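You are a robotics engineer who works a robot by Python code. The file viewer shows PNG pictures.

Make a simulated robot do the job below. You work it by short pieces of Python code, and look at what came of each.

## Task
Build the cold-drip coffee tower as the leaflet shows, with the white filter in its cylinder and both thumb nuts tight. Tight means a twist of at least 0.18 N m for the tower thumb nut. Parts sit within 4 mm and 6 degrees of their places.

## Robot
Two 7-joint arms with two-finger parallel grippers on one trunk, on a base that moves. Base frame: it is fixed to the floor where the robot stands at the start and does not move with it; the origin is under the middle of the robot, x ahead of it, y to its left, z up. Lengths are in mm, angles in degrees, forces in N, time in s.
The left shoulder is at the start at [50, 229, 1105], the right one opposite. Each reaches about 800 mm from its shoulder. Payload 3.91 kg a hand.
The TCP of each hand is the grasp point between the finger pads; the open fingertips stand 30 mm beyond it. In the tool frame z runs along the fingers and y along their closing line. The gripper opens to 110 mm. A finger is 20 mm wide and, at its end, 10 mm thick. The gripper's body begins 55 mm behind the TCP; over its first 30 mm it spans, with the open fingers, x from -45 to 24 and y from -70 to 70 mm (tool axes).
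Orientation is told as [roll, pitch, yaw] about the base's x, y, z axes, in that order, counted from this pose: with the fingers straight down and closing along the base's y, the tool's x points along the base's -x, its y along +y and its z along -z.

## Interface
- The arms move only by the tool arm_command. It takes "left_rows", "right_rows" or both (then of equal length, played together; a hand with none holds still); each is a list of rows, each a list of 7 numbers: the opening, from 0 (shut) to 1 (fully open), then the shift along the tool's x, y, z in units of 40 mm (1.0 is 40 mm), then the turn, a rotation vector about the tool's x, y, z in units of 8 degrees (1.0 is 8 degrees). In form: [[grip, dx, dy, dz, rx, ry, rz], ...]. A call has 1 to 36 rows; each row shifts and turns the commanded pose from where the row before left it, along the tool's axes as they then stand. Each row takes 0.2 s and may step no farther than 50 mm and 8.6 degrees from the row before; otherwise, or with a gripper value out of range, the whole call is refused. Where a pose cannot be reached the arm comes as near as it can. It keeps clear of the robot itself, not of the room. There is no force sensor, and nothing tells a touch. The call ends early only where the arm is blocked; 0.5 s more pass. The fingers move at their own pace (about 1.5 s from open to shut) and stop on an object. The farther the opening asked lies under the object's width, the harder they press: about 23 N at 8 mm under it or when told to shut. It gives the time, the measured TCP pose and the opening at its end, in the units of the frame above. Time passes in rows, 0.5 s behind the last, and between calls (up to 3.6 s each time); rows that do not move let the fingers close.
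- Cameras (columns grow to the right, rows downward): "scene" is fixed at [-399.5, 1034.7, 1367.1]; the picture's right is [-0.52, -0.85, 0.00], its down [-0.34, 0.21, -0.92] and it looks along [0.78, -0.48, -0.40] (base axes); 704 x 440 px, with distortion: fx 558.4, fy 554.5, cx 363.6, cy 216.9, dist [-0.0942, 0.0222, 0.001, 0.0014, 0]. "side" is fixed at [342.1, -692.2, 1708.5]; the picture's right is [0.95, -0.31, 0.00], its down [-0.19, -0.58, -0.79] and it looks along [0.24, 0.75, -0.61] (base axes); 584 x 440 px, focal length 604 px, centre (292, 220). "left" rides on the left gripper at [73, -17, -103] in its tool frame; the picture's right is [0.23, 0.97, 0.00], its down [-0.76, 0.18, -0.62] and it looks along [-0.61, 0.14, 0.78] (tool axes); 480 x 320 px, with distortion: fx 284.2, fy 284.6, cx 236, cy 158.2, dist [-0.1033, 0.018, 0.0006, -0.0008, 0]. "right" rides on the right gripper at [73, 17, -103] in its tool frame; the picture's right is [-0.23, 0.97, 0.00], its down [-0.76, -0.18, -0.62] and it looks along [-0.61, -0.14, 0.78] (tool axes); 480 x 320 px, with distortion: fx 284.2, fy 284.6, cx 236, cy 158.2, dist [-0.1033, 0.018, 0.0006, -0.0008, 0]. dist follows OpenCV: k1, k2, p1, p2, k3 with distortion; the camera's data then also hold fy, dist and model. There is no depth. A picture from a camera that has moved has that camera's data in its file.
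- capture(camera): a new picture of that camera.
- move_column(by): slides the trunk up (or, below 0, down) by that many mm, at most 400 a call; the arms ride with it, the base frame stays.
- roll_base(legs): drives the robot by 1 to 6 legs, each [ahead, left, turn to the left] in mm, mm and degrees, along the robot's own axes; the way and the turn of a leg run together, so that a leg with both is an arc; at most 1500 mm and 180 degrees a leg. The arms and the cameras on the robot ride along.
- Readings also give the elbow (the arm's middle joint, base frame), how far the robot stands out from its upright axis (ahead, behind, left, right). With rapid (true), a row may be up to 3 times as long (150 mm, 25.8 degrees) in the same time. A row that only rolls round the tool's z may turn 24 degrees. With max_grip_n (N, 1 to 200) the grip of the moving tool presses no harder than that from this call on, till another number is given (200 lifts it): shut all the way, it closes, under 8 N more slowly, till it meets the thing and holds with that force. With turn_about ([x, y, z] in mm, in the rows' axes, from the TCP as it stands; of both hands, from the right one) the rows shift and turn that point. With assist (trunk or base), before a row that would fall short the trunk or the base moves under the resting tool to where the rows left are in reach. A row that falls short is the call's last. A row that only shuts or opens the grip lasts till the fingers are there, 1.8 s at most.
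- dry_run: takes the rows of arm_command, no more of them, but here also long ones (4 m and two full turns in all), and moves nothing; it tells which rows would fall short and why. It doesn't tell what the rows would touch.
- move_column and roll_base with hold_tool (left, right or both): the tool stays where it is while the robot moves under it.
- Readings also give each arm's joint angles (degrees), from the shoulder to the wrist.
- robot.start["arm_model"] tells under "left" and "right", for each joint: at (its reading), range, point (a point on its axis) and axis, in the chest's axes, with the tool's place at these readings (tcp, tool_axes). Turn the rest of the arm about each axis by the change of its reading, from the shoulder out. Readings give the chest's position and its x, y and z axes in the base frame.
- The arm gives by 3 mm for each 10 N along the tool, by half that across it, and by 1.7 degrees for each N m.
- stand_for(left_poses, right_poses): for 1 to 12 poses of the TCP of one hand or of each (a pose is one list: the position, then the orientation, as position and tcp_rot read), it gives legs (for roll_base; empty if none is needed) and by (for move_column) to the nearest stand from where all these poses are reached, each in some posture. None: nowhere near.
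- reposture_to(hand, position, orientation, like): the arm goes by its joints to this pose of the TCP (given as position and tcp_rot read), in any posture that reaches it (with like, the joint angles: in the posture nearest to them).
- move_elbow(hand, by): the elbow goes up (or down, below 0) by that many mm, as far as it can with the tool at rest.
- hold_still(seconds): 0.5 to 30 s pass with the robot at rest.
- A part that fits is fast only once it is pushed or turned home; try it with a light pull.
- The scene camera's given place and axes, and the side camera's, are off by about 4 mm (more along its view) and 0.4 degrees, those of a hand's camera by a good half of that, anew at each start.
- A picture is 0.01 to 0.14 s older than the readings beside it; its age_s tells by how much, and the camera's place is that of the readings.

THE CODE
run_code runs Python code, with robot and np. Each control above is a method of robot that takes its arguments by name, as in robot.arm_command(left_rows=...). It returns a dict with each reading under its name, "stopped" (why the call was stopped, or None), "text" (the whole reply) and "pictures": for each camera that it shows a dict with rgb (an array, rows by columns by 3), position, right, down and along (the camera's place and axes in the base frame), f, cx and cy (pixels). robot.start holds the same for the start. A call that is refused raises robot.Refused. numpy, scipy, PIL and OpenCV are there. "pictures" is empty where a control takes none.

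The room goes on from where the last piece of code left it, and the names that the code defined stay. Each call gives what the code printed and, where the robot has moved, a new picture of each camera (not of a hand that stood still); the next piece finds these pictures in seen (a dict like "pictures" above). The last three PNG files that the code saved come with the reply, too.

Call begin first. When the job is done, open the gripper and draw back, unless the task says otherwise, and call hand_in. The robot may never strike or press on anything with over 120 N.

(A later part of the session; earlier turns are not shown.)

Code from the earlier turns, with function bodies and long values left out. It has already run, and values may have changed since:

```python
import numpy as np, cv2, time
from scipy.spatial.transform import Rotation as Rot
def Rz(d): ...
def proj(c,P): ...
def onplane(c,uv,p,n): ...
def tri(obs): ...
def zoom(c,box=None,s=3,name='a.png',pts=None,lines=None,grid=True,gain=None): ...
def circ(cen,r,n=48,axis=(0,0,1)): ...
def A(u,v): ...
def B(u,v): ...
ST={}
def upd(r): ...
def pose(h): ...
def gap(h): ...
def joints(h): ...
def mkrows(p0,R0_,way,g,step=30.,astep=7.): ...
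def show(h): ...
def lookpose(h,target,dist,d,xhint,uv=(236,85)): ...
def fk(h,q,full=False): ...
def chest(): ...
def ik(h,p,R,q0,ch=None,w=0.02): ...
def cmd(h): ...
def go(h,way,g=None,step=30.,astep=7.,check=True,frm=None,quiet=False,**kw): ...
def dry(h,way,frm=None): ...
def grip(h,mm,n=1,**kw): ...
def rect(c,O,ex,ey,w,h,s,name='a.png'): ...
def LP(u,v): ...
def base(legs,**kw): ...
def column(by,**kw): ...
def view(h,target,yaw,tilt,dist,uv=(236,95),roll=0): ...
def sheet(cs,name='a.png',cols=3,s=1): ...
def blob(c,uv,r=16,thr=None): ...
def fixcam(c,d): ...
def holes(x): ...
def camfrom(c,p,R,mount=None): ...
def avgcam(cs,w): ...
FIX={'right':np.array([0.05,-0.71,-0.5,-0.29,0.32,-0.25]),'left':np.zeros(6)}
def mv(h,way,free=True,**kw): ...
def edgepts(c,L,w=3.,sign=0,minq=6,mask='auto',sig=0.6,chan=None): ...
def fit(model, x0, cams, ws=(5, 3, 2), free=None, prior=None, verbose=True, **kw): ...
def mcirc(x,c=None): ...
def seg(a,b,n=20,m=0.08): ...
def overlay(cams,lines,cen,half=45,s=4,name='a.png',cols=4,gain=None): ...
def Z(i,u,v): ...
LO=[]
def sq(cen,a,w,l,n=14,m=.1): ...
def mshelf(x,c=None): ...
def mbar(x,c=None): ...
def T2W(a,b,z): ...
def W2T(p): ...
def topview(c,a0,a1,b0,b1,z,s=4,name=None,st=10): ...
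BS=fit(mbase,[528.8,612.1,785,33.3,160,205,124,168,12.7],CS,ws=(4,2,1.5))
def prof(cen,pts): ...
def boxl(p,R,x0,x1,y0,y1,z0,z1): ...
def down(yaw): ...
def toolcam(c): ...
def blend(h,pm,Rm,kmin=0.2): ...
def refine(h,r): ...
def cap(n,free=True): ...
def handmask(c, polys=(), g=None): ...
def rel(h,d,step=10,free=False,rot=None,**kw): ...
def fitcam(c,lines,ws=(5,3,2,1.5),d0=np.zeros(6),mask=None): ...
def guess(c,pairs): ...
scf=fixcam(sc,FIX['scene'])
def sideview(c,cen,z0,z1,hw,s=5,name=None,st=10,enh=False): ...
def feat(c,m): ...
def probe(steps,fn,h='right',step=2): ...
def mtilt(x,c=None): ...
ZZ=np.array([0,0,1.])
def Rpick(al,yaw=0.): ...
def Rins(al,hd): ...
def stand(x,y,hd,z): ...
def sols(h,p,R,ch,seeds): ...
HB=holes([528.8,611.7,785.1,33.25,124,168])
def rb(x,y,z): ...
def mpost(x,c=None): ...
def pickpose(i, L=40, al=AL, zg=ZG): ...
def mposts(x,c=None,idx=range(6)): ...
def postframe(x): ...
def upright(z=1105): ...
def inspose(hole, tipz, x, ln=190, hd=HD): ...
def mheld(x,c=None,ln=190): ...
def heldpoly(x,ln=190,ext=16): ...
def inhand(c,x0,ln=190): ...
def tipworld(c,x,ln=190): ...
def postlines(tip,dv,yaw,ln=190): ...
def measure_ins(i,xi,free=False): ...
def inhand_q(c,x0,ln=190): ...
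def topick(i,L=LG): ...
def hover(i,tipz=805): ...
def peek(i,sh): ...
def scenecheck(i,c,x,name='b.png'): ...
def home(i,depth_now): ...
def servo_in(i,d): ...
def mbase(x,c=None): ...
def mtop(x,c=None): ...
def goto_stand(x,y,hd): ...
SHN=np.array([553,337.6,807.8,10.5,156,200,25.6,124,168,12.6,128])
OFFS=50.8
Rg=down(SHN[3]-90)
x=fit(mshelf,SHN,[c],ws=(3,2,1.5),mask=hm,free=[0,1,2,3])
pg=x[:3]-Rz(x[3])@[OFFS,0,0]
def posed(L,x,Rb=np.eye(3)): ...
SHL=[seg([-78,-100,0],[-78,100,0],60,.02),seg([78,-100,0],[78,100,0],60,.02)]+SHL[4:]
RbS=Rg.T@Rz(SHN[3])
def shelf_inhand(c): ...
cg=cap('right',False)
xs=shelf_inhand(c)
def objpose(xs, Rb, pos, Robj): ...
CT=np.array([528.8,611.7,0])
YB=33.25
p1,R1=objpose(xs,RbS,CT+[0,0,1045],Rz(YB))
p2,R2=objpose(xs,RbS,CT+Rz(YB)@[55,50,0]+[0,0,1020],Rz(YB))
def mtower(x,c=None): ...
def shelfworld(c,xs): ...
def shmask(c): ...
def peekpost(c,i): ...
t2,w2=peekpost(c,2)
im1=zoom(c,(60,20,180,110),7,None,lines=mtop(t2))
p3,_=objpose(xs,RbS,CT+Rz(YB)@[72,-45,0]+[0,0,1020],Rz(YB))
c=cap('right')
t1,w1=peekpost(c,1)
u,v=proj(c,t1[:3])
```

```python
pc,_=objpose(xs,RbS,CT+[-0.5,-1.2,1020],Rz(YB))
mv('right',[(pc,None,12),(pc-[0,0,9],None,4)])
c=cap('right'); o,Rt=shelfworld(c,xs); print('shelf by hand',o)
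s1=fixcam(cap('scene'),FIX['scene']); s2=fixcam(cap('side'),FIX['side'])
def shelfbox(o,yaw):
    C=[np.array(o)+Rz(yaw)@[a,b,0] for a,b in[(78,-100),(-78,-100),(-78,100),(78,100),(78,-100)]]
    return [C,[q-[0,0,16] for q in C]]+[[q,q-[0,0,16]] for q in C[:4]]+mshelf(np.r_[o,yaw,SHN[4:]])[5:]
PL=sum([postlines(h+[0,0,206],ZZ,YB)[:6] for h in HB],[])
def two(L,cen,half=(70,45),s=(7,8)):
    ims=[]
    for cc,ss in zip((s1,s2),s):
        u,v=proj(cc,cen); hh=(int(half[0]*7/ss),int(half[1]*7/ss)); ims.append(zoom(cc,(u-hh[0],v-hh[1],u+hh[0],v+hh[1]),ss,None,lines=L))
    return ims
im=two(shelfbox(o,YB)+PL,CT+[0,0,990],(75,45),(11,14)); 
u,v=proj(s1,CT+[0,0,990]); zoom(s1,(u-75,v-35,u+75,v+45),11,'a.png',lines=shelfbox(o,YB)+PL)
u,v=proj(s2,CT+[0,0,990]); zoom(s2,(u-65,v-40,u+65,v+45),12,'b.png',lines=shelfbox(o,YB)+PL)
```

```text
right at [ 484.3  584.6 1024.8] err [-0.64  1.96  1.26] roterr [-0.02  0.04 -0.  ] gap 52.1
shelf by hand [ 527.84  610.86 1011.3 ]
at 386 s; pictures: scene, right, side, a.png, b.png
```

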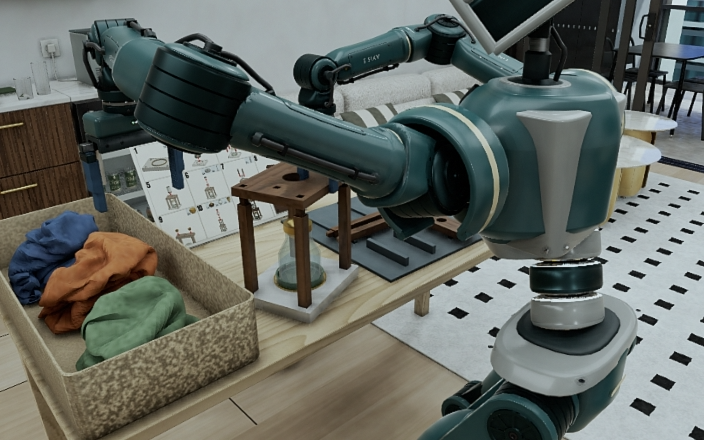

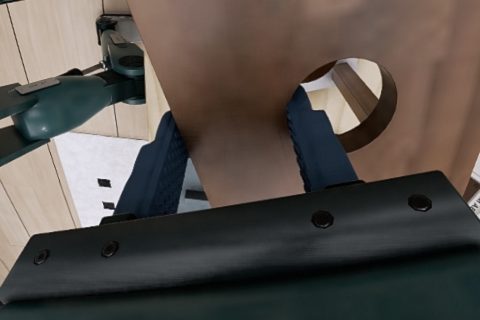

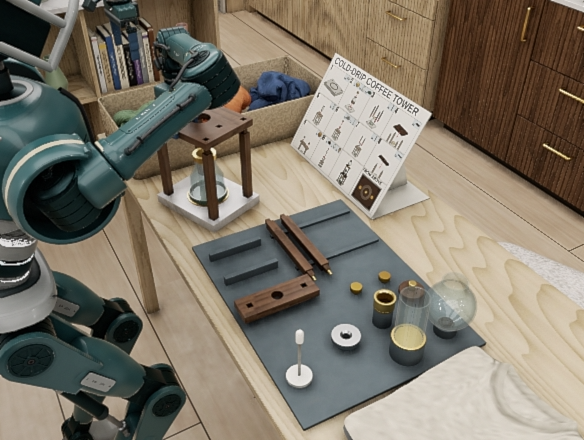

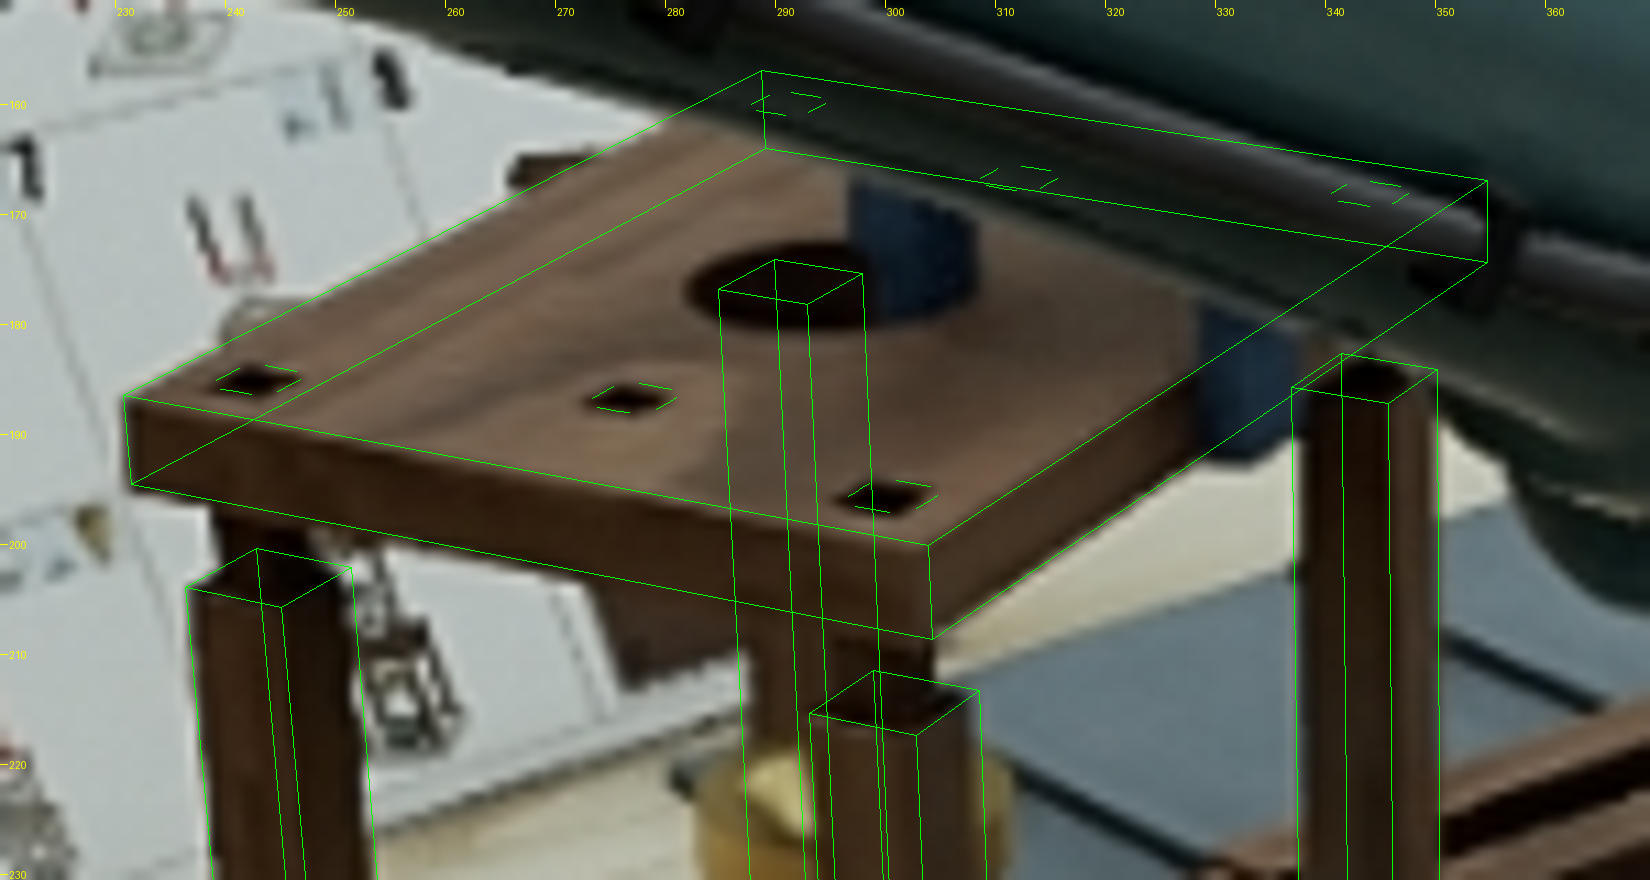

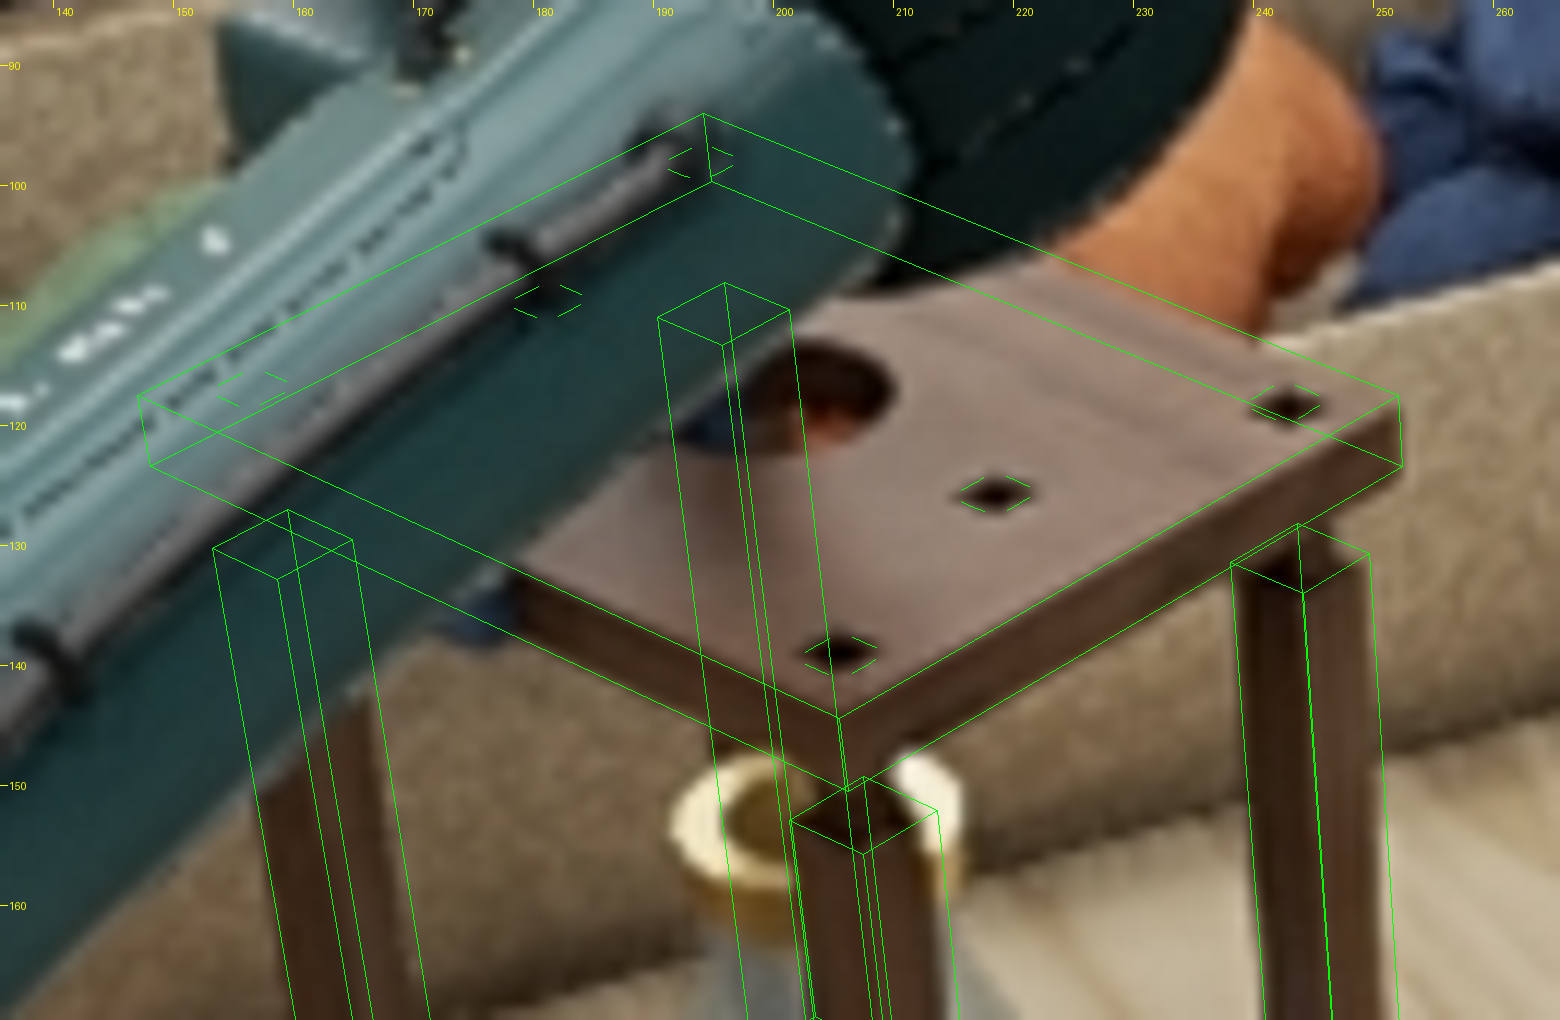

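```python
def mshz(x,c=None):
    o=np.array(x[:3]); R=Rz(YB); f=lambda a,b,z:o+R@[a,b,z]
    return [seg(f(78,100,0),f(-78,100,0),30),seg(f(78,100,-16),f(30,100,-16),4),seg(f(45,100,-16),f(-45,100,-16),15),seg(f(78,100,0),f(78,-30,0),30),seg(f(-78,60,-16),f(-78,20,-16),10)]
def shz():
    s=fixcam(cap('scene'),FIX['scene']); z=cmd('right')[0][2]-12.5
    return fit(mshz,[528.5,611.5,z],[s],ws=(3,1.5),free=[2],verbose=False)[2]
rel('right',[0.4,0.3,0],2,quiet=True)
for dz in (0,-4,-2,-2,-3):
    if dz: rel('right',[0,0,dz],1.5,quiet=True)
    c=cap('right',False); x=fit(lambda x,c:posed(SHL,x,RbS),xs,[toolcam(c)],ws=(3,1.5),mask=handmask(c),prior=[3,3,3,2,2,2],verbose=False)
    z=shz(); print('cmd',round(cmd('right')[0][2]-12.5,1),'scene',round(z,1),'read',pose('right')[0],x)
    if z-(cmd('right')[0][2]-12.5)>3.5: break
```

```text
cmd 1011.2 scene 1009.8 read [ 484.2  584.6 1024.4] [-0.29 51.63 12.38 -0.04  0.03 -0.02]
cmd 1007.2 scene 1005.9 read [ 485.1  583.9 1018.6] [-0.29 51.63 12.38 -0.04  0.01  0.02]
cmd 1005.2 scene 1003.9 read [ 485.5  583.4 1017.8] [-0.34 51.65 12.42 -0.01 -0.   -0.  ]
cmd 1003.2 scene 1002.5 read [ 485.9  583.5 1015.4] [-0.37 51.64 12.43 -0.03  0.03 -0.03]
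cmd 1000.2 scene 1000.0 read [ 484.8  585.6 1013.5] [-0.27 51.65 12.43 -0.04 -0.01 -0.03]
at 389 s; pictures: scene, right, side
```

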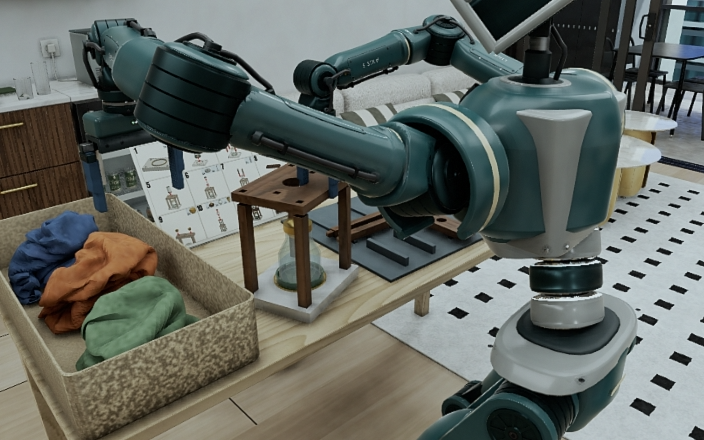

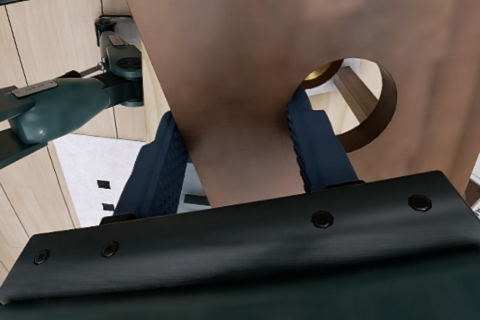

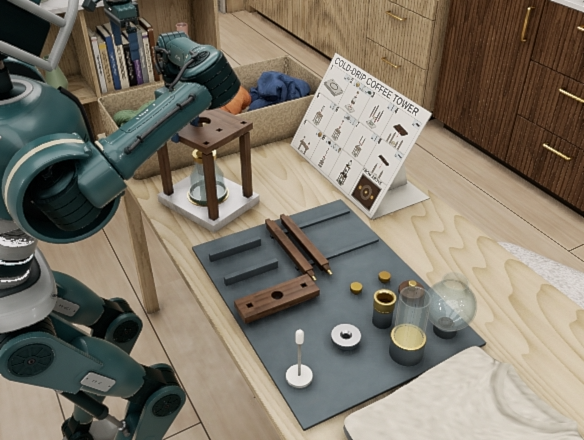

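```python
for dz in (-3,-3,-3,-2,-2):
    rel('right',[0,0,dz],1.5,quiet=True)
    c=cap('right',False); x=fit(lambda x,c:posed(SHL,x,RbS),xs,[toolcam(c)],ws=(3,1.5),mask=handmask(c),prior=[3,3,3,2,2,2],verbose=False)
    z=shz(); print('cmd',round(cmd('right')[0][2]-12.5,1),'scene',round(z,1),'read',pose('right')[0],ST['right_tcp_rot'],x)
    if z-(cmd('right')[0][2]-12.5)>4: break
s1=fixcam(cap('scene'),FIX['scene']); s2=fixcam(cap('side'),FIX['side'])
u,v=proj(s1,CT+[0,0,990]); a_=zoom(s1,(u-75,v-35,u+75,v+45),6,None)
u,v=proj(s2,CT+[0,0,990]); b_=zoom(s2,(u-75,v-35,u+75,v+45),6,None); sheet([a_,b_],'a.png',2)
```

```text
cmd 997.2 scene 996.0 read [ 485.2  583.7 1009.2] [-0.3, 0.1, -57.0] [-0.33 51.61 12.41 -0.06  0.02  0.  ]
cmd 994.2 scene 993.4 read [ 485.8  584.7 1005.7] [-0.2, 0.1, -57.0] [-0.32 51.61 12.43 -0.06 -0.01 -0.02]
cmd 991.2 scene 992.3 read [ 483.5  584.5 1005.9] [-0.1, 0.2, -57.0] [-0.3  51.61 12.42 -0.05  0.02 -0.04]
cmd 989.2 scene 992.3 read [ 483.4  584.6 1005.9] [-0.1, 0.2, -57.0] [-0.29 51.61 12.42 -0.04  0.   -0.02]
cmd 987.2 scene 992.4 read [ 483.6  584.6 1005.9] [-0.1, 0.2, -57.0] [-0.28 51.6  12.41 -0.05  0.01 -0.01]
at 392 s; pictures: scene, right, side, a.png
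```

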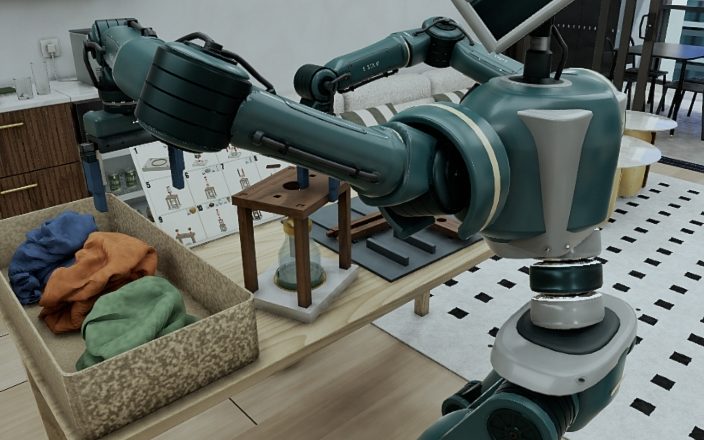

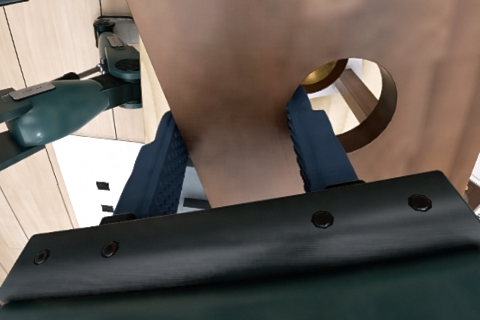

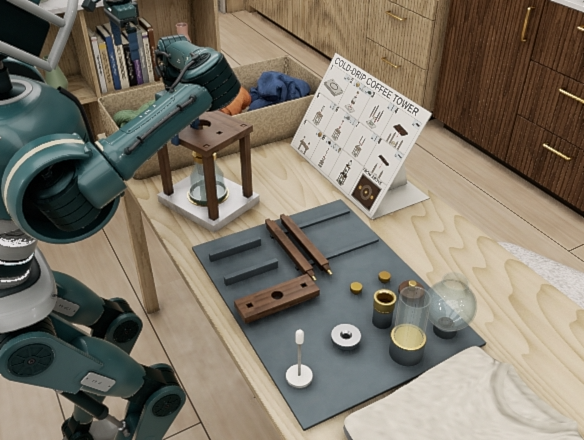

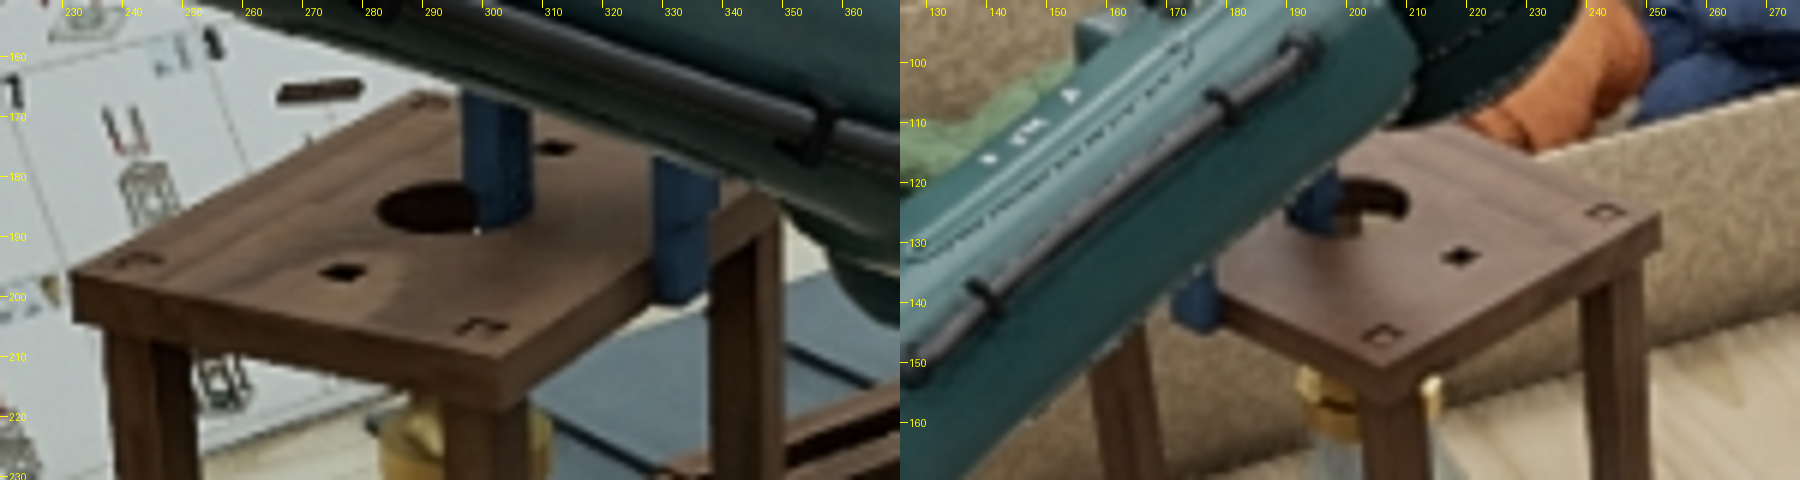

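```python
rel('right',[0,0,4.5],2,quiet=True)
grip('right',72)
rel('right',[0,0,50],12,free=True)
grip('right',100)
V=[]
for yaw,tilt,dist in [(-56.75,10,280),(20,25,280)]:
    mv('right',[view('right',[529,612,992],yaw,tilt,dist,uv=(236,100))]); V.append(cap('right'))
hm=handmask(V[0])
S1=fit(mshelf,np.r_[528.8,611.7,992,YB,SHN[4:]],V,ws=(3,2,1.5),mask=hm,free=[0,1,2,3])
b=fit(mbase,BS,V,ws=(3,2,1.5),mask=hm,free=[0,1,2,3])
ims=[zoom(c,(60,0,420,230),2.5,None,lines=mshelf(S1)) for c in V]
mv('right',[([600,400,1140],down(-20)),([740,60,1090],down(-50))])
V=[]
for t,yaw,tilt,dist in [((795,-15,870),-30,15,300),((795,-15,860),-80,45,290)]:
    mv('right',[view('right',t,yaw,tilt,dist)]); V.append(cap('right'))
CY=fit(mcirc,[795,-15.3,921,28],V,ws=(4,2,1.5),mask=hm,minq=3)
CYR=fit(mcirc,[795,-15.3,815,32],V,ws=(3,2,1.5),mask=hm,chan=[1,1,-2])
sheet(ims+[zoom(c,(60,0,420,230),2.5,None,lines=mcirc(CY)+mcirc(CYR)) for c in V],'a.png',2)
```

```text
right gap 72.3 pos [485.1, 583.2, 1004.8] 
right at [ 485.2  583.4 1053.7] err [ 0.16  0.23 -0.55] roterr [0.15 0.   0.01] gap 72.3
right gap 100.1 pos [485.2, 583.4, 1053.7] 
right at [ 519.1  616.8 1147. ] err [-1.02  0.82 -0.06] roterr [-0.31 -0.21  0.15] gap 100.1
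right at [ 484.3  591.7 1139.1] err [-1.35  1.06 -0.56] roterr [-0.15 -0.14  0.3 ] gap 100.1
fit [528.33 611.66 992.89  33.23 156.   200.    25.6  124.   168.    12.6  128.  ] n 332 med 0.2
fit [527.62 610.97 786.42  33.4  169.77 209.92 124.05 167.99  12.54] n 46 med 0.33
right at [ 737.6   60.4 1090.7] err [-2.4  0.4  0.7] roterr [0.15 0.13 0.  ] gap 100.1
right at [ 770.    -5.3 1044.4] err [-0.52  2.19  0.46] roterr [ 0.18 -0.04 -0.03] gap 100.1
right at [771.   84.5 991.6] err [-0.72  0.52  0.51] roterr [-0.03 -0.08 -0.37] gap 100.1
fit [793.52 -15.69 922.83  28.76] n 98 med 0.19
fit [793.79 -16.08 815.18  33.43] n 122 med 0.17
at 410 s; pictures: scene, right, side, a.png
```

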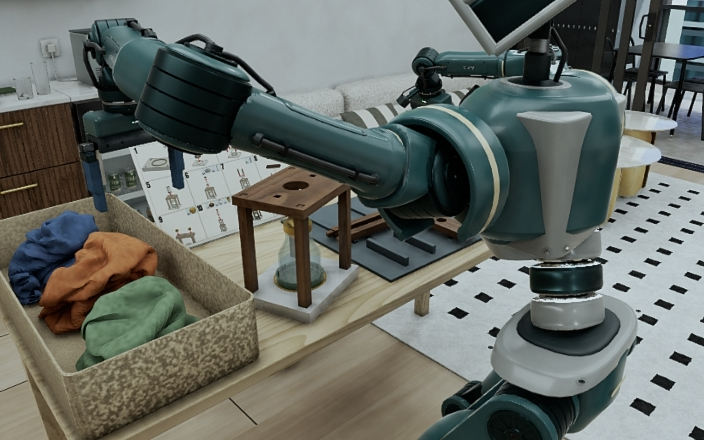

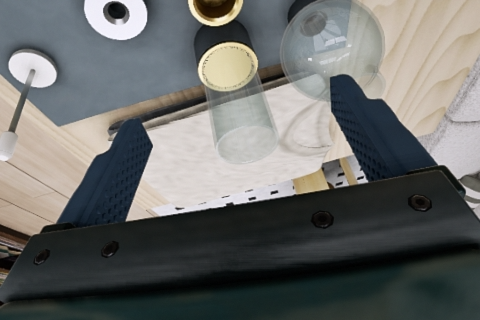

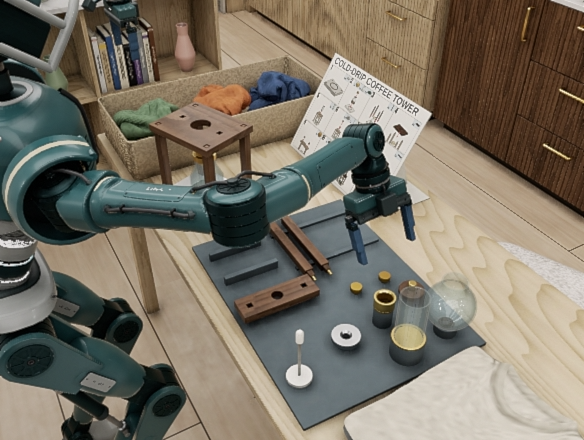

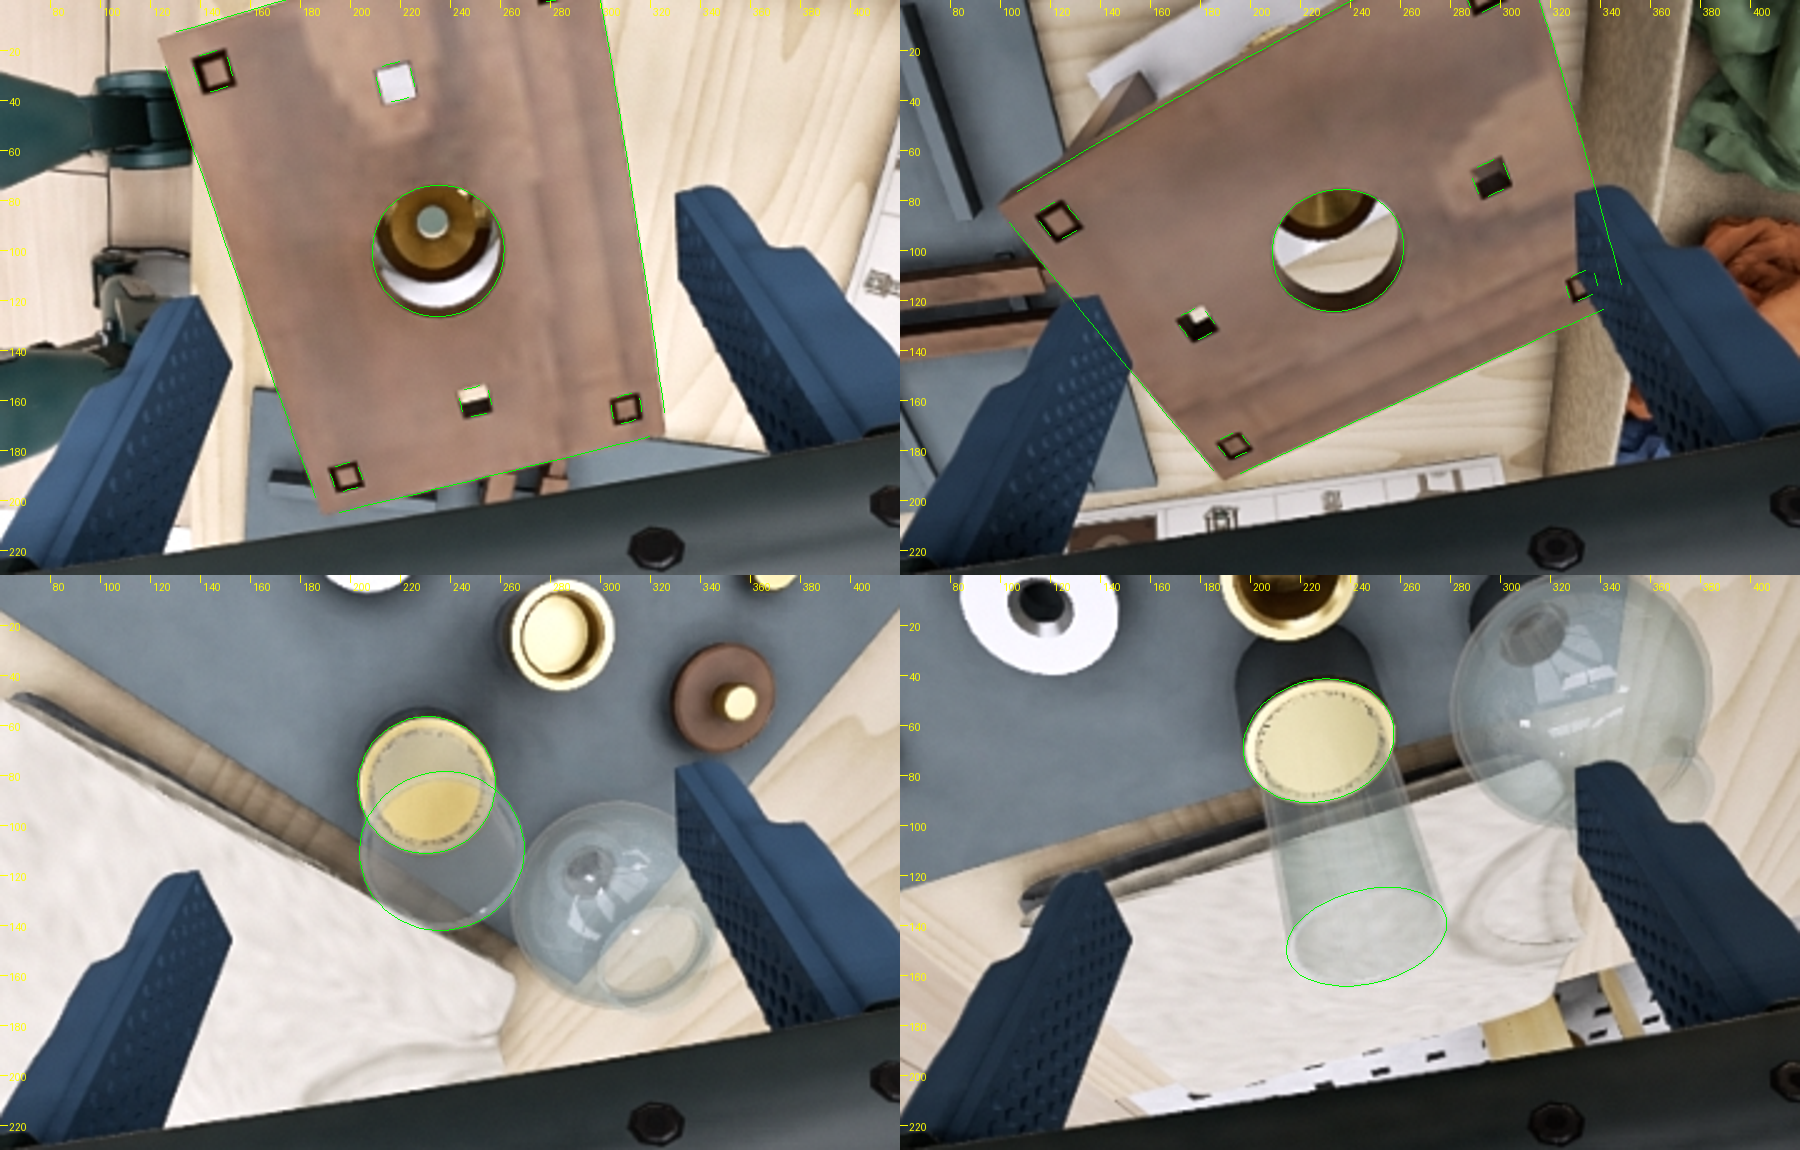

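```python
Rg=down(-35)
grip('right',80)
mv('right',[([780,30,1020],Rg),([794,-15.7,975],Rg,15)]); show('right')
c=cap('right'); hm=handmask(c)
x=fit(mcirc,[794,-15.7,922.6,28.7],[c],ws=(3,2,1.5),mask=hm,minq=3,free=[0,1])
x2=fit(mcirc,[794,-15.7,815.2,33.3],[c],ws=(3,2,1.5),mask=hm,free=[0,1],chan=[1,1,-2])
assert np.linalg.norm(x[:2]-[794,-15.7])<3
mv('right',[([x[0],x[1],912],Rg,12)])
grip('right',44,max_grip_n=14); grip('right',44,n=2)
rel('right',[0,0,12],3); rel('right',[0,0,28],7); 
s2=cap('side'); im1=zoom(s2,(350,240,500,400),5,None)
rel('right',[0,0,40],10,free=True)
s2=cap('side'); im2=zoom(s2,(350,240,500,400),5,None); sheet([im1,im2],'a.png',2)
```

```text
right gap 80.3 pos [772.0, 82.9, 992.5] 
right at [793.6 -15.5 976.6] err [-0.4  0.2  1.6] roterr [ 0.14  0.02 -0.3 ] gap 80.3
right pos [793.6, -15.5, 976.6] rot [0.1, 0.1, -35.3] gap 80.3 q [98.9, 54.0, -103.2, 38.0, -82.1, 90.6, -145.4] elb [494.6, 5.2, 1158.7] t 413.2
fit [794.11 -15.92 922.6   28.7 ] n 56 med 0.43
fit [794.52 -16.25 815.2   33.3 ] n 61 med 0.09
right at [793.3 -16.2 911.1] err [-0.81 -0.28 -0.9 ] roterr [ 0.06  0.08 -0.3 ] gap 80.3
right gap 56.7 pos [793.2, -16.3, 911.3] 
right gap 56.7 pos [793.2, -16.3, 911.3] 
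right at [794.9 -16.2 923. ] err [ 0.95 -0.22 -0.82] roterr [-0.21 -0.12 -0.14] gap 56.7
right at [793.8 -16.3 950.5] err [-0.15 -0.32 -1.32] roterr [-0.04  0.12 -0.04] gap 56.7
right at [794.6 -17.8 992.1] err [ 0.65 -1.82  0.28] roterr [ 0.1   0.15 -0.04] gap 56.7
at 421 s; pictures: scene, right, side, a.png
```

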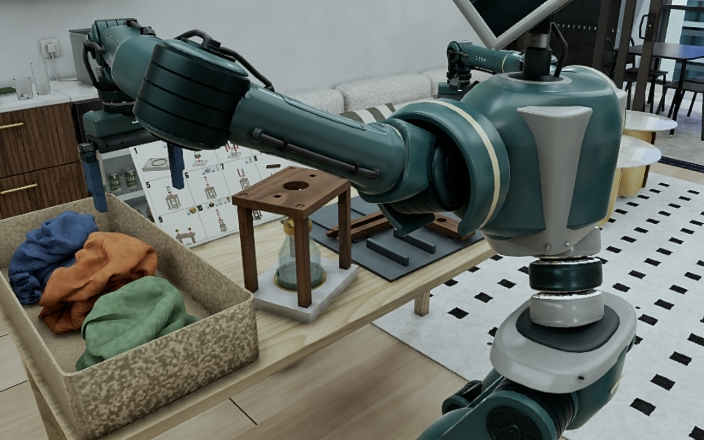

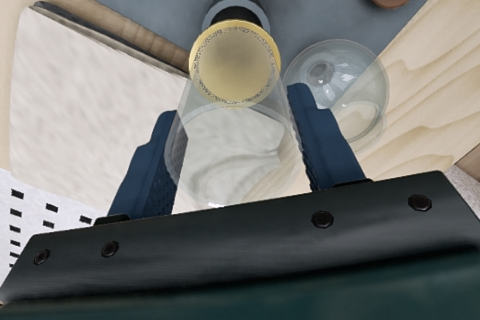

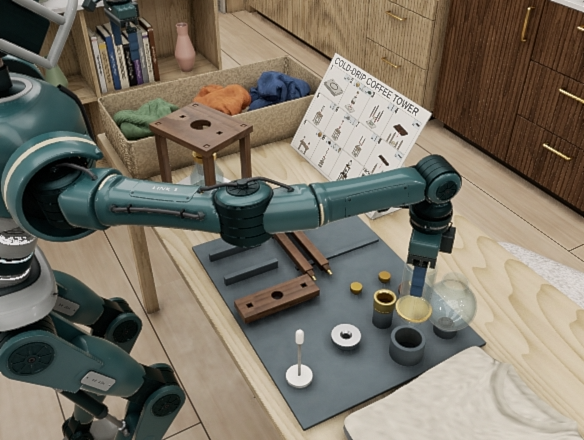

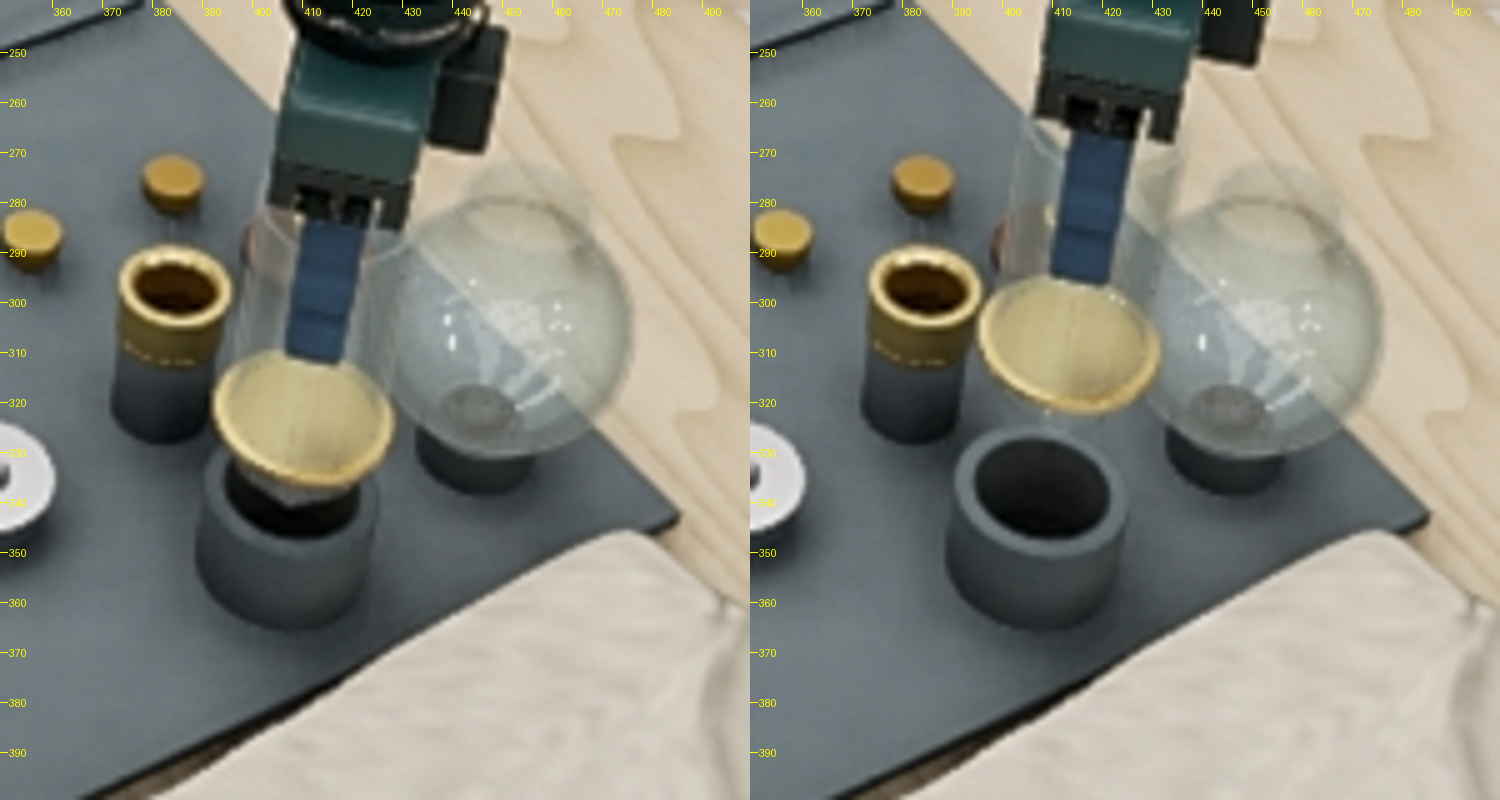

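```python
Rp=down(-35)
mv('right',[([740,30,1090],Rg),([620,350,1170],Rg),([528.5,611.7,1170],Rp),([528.5,611.7,1142],Rp,10)],step=25); show('right')
c=cap('right'); ct=toolcam(c)
xf=fit(mcirc,[0,0,96.7,33.3],[ct],ws=(3,2,1.5),free=[0,1,2],mask=handmask(c),chan=[1,1,-2])
hm=handmask(c,[np.r_[circ([0,0,-10],29),circ([0,0,100],34)]])
s=fit(mshelf,S1,[c],ws=(3,2,1.5),mask=hm,free=[0,1,2,3],prior=np.r_[3,3,1,.3,np.ones(7)])
p,R=c['est']; print('flange',p+R@xf[:3])
s1=fixcam(cap('scene'),FIX['scene']); u,v=proj(s1,[528.5,611.7,1030])
sheet([zoom(c,(60,0,420,220),2.5,None,lines=mshelf(s)+[circ(p+R@xf[:3],33.3)]),zoom(s1,(u-45,v-28,u+45,v+27),10,None)],'a.png',2)
```

```text
right at [ 525.9  612.4 1140.8] err [-2.6  0.7 -1.2] roterr [-0.02  0.14 -0.1 ] gap 56.7
right pos [525.9, 612.4, 1140.8] rot [-0.1, 0.1, -35.1] gap 56.7 q [118.5, -8.5, -94.0, 58.7, -61.5, 97.7, -60.7] elb [479.8, 319.1, 1281.6] t 427.9
fit [-0.49 -0.43 96.13 33.3 ] n 59 med 0.18
fit [528.61 611.83 993.42  33.22 156.   200.    25.6  124.   168.    12.6  128.  ] n 27 med 0.12
flange [ 527.04  610.99 1044.91]
at 428 s; pictures: scene, right, side, a.png
```

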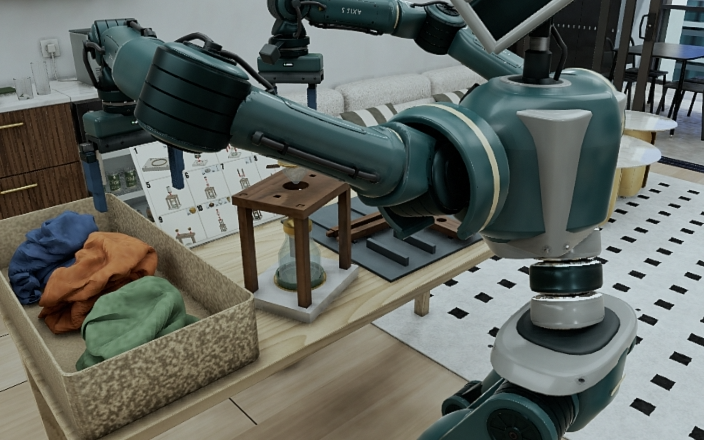

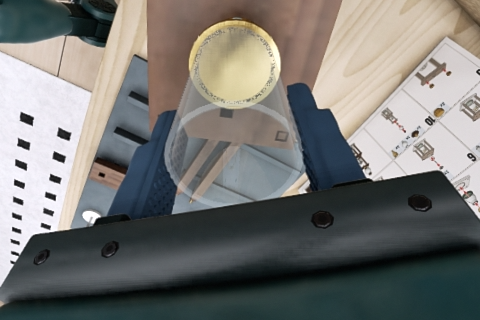

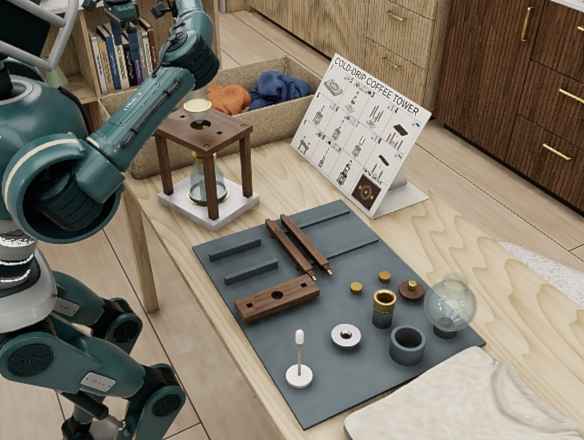

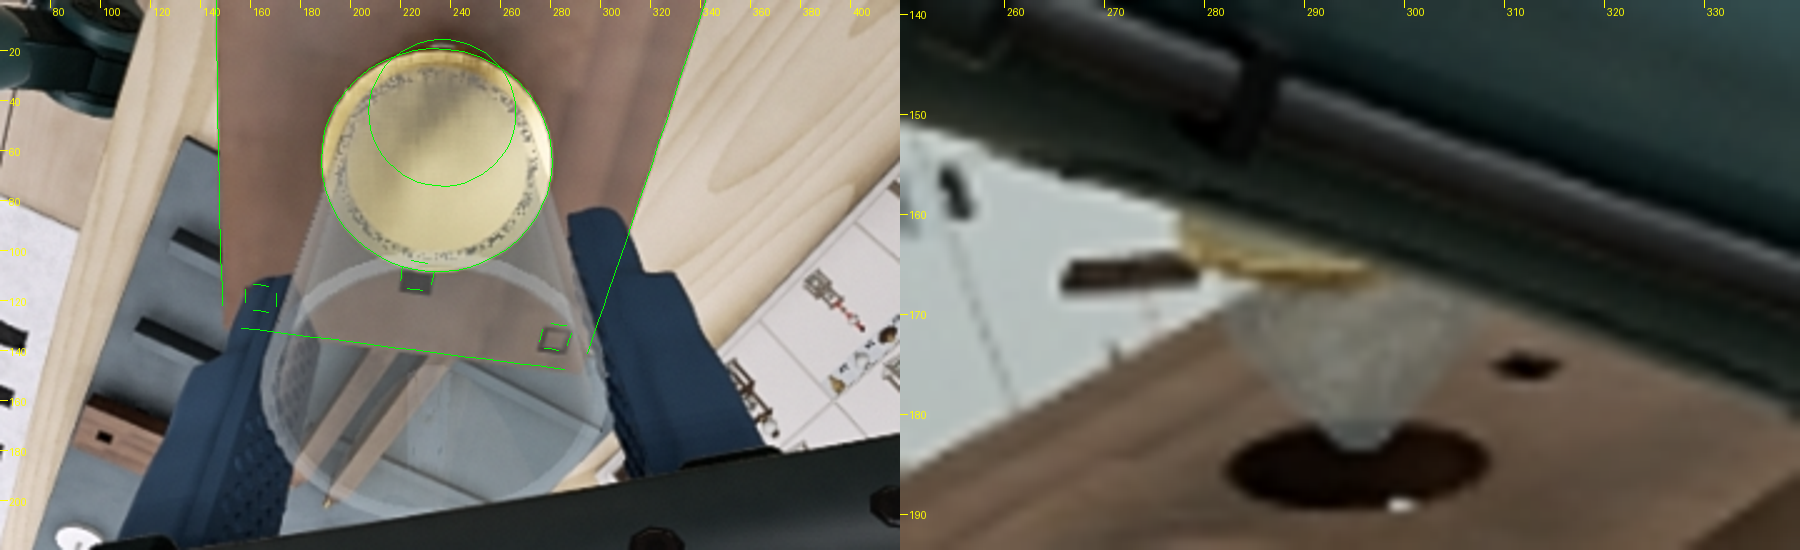

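```python
hm=handmask(c,[np.r_[circ([0,0,94],34),circ([0,0,100],34)]])
def relshelf(c):
    s=fit(mshelf,S1,[c],ws=(3,2,1.5),mask=hm,free=[0,1,2,3],prior=np.r_[3,3,4,.3,np.ones(7)],verbose=False)
    p,R=c['est']; x=fit(mcirc,xf,[toolcam(c)],ws=(2,1.5),free=[0,1,2],mask=handmask(c),chan=[1,1,-2],verbose=False)
    return p+R@x[:3]-s[:3]
rel('right',[1.5,0.8,-20],6,quiet=True)
c=probe([0,-12,-8,-4,-2.5,-2,-2],relshelf,step=3)
```

```text
cmd [ 529.12  612.47 1121.43] read [ 528.5  612.6 1118.5] rel [ 0.07  1.65 29.76] rel-cmd z -1091.67
cmd [ 529.12  612.47 1109.43] read [ 528.5  612.4 1106.9] rel [ 0.71  0.46 18.63] rel-cmd z -1090.8
cmd [ 529.12  612.47 1101.43] read [ 529.   612.6 1098.8] rel [ 0.72  0.47 10.24] rel-cmd z -1091.19
cmd [ 529.12  612.47 1097.43] read [ 528.7  613.9 1095.6] rel [0.59 0.44 6.7 ] rel-cmd z -1090.73
cmd [ 529.12  612.47 1094.93] read [ 528.2  612.5 1092.6] rel [0.67 0.38 3.52] rel-cmd z -1091.41
cmd [ 529.12  612.47 1092.93] read [ 528.1  612.2 1092.2] rel [0.62 0.24 2.7 ] rel-cmd z -1090.23
cmd [ 529.12  612.47 1090.93] read [ 527.5  613.7 1092.4] rel [0.69 0.3  2.53] rel-cmd z -1088.4
at 433 s; pictures: scene, right, side
```

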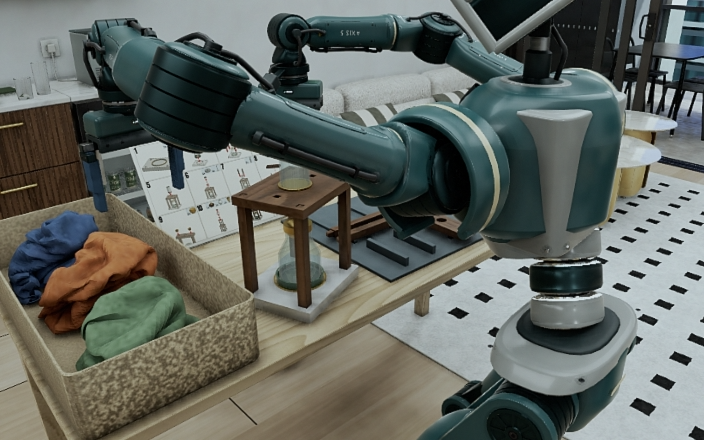

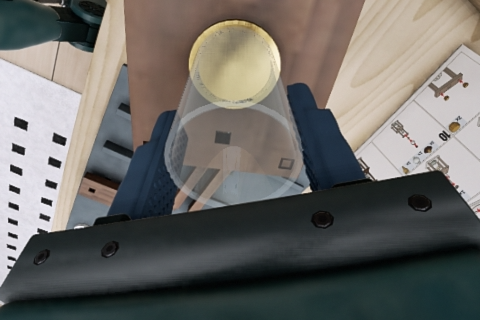

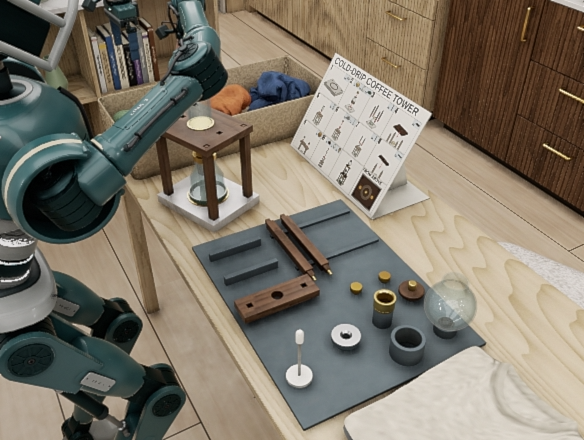

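```python
rel('right',[0,0,2.8],2,quiet=True); grip('right',85)
rel('right',[0,0,65],12,free=True)
V=[cap('right')]
mv('right',[view('right',[529,612,1085],15,35,230,uv=(236,100))]); V.append(cap('right'))
hm=handmask(V[0])
s=fit(mshelf,S1,V,ws=(3,2,1.5),mask=hm,free=[0,1,2,3])
TU=fit(mcirc,[529,612,1103,28.7],V,ws=(2,1.5),mask=hm,minq=3)
ims=[zoom(c,(140,20,340,170),4.5,None,lines=mcirc(TU)+[circ(TU[:3],26)]) for c in V]
mv('right',[([540,420,1200],down(0)),([580,60,1060],down(-40))])
V=[]
for t,yaw,tilt,dist in [((575,-9,850),-30,18,280),((575,-9,835),-75,55,260)]:
    mv('right',[view('right',t,yaw,tilt,dist)]); V.append(cap('right'))
FD=fit(mcirc,[575.3,-9,778,24.9],V,ws=(3,2,1.5),mask=hm)
sheet(ims,'a.png',2)
sheet([sideview(V[1],FD,750,910,40,6),sideview(LO[0],FD,750,910,40,6),sideview(scf,FD,750,910,40,6)],'b.png',3)
```

```text
right gap 84.9 pos [529.7, 612.0, 1091.9] 
right at [ 528.8  613.7 1157.5] err [-0.32  1.23 -1.23] roterr [-0.06  0.02  0.16] gap 84.9
right at [ 488.5  596.6 1180. ] err [ 0.91  1.13 -1.11] roterr [ 0.12 -0.05  0.02] gap 84.9
fit [527.99 612.   994.22  33.28 156.   200.    25.6  124.   168.    12.6  128.  ] n 270 med 0.34
fit [ 530.32  610.44 1101.67   29.49] n 92 med 0.14
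right at [ 581.6   59.8 1061.8] err [ 1.6 -0.2  1.8] roterr [ 0.09 -0.21 -0.2 ] gap 84.9
right at [ 548.6   -0.3 1004.7] err [ 0.59 -0.25  1.32] roterr [-0.26 -0.02  0.13] gap 84.9
right at [544.5  85.4 929.3] err [0.45 1.07 0.04] roterr [-0.15 -0.38  0.39] gap 84.9
fit [574.46  -8.45 778.13  24.77] n 121 med 0.35
at 447 s; pictures: scene, right, side, a.png, b.png
```

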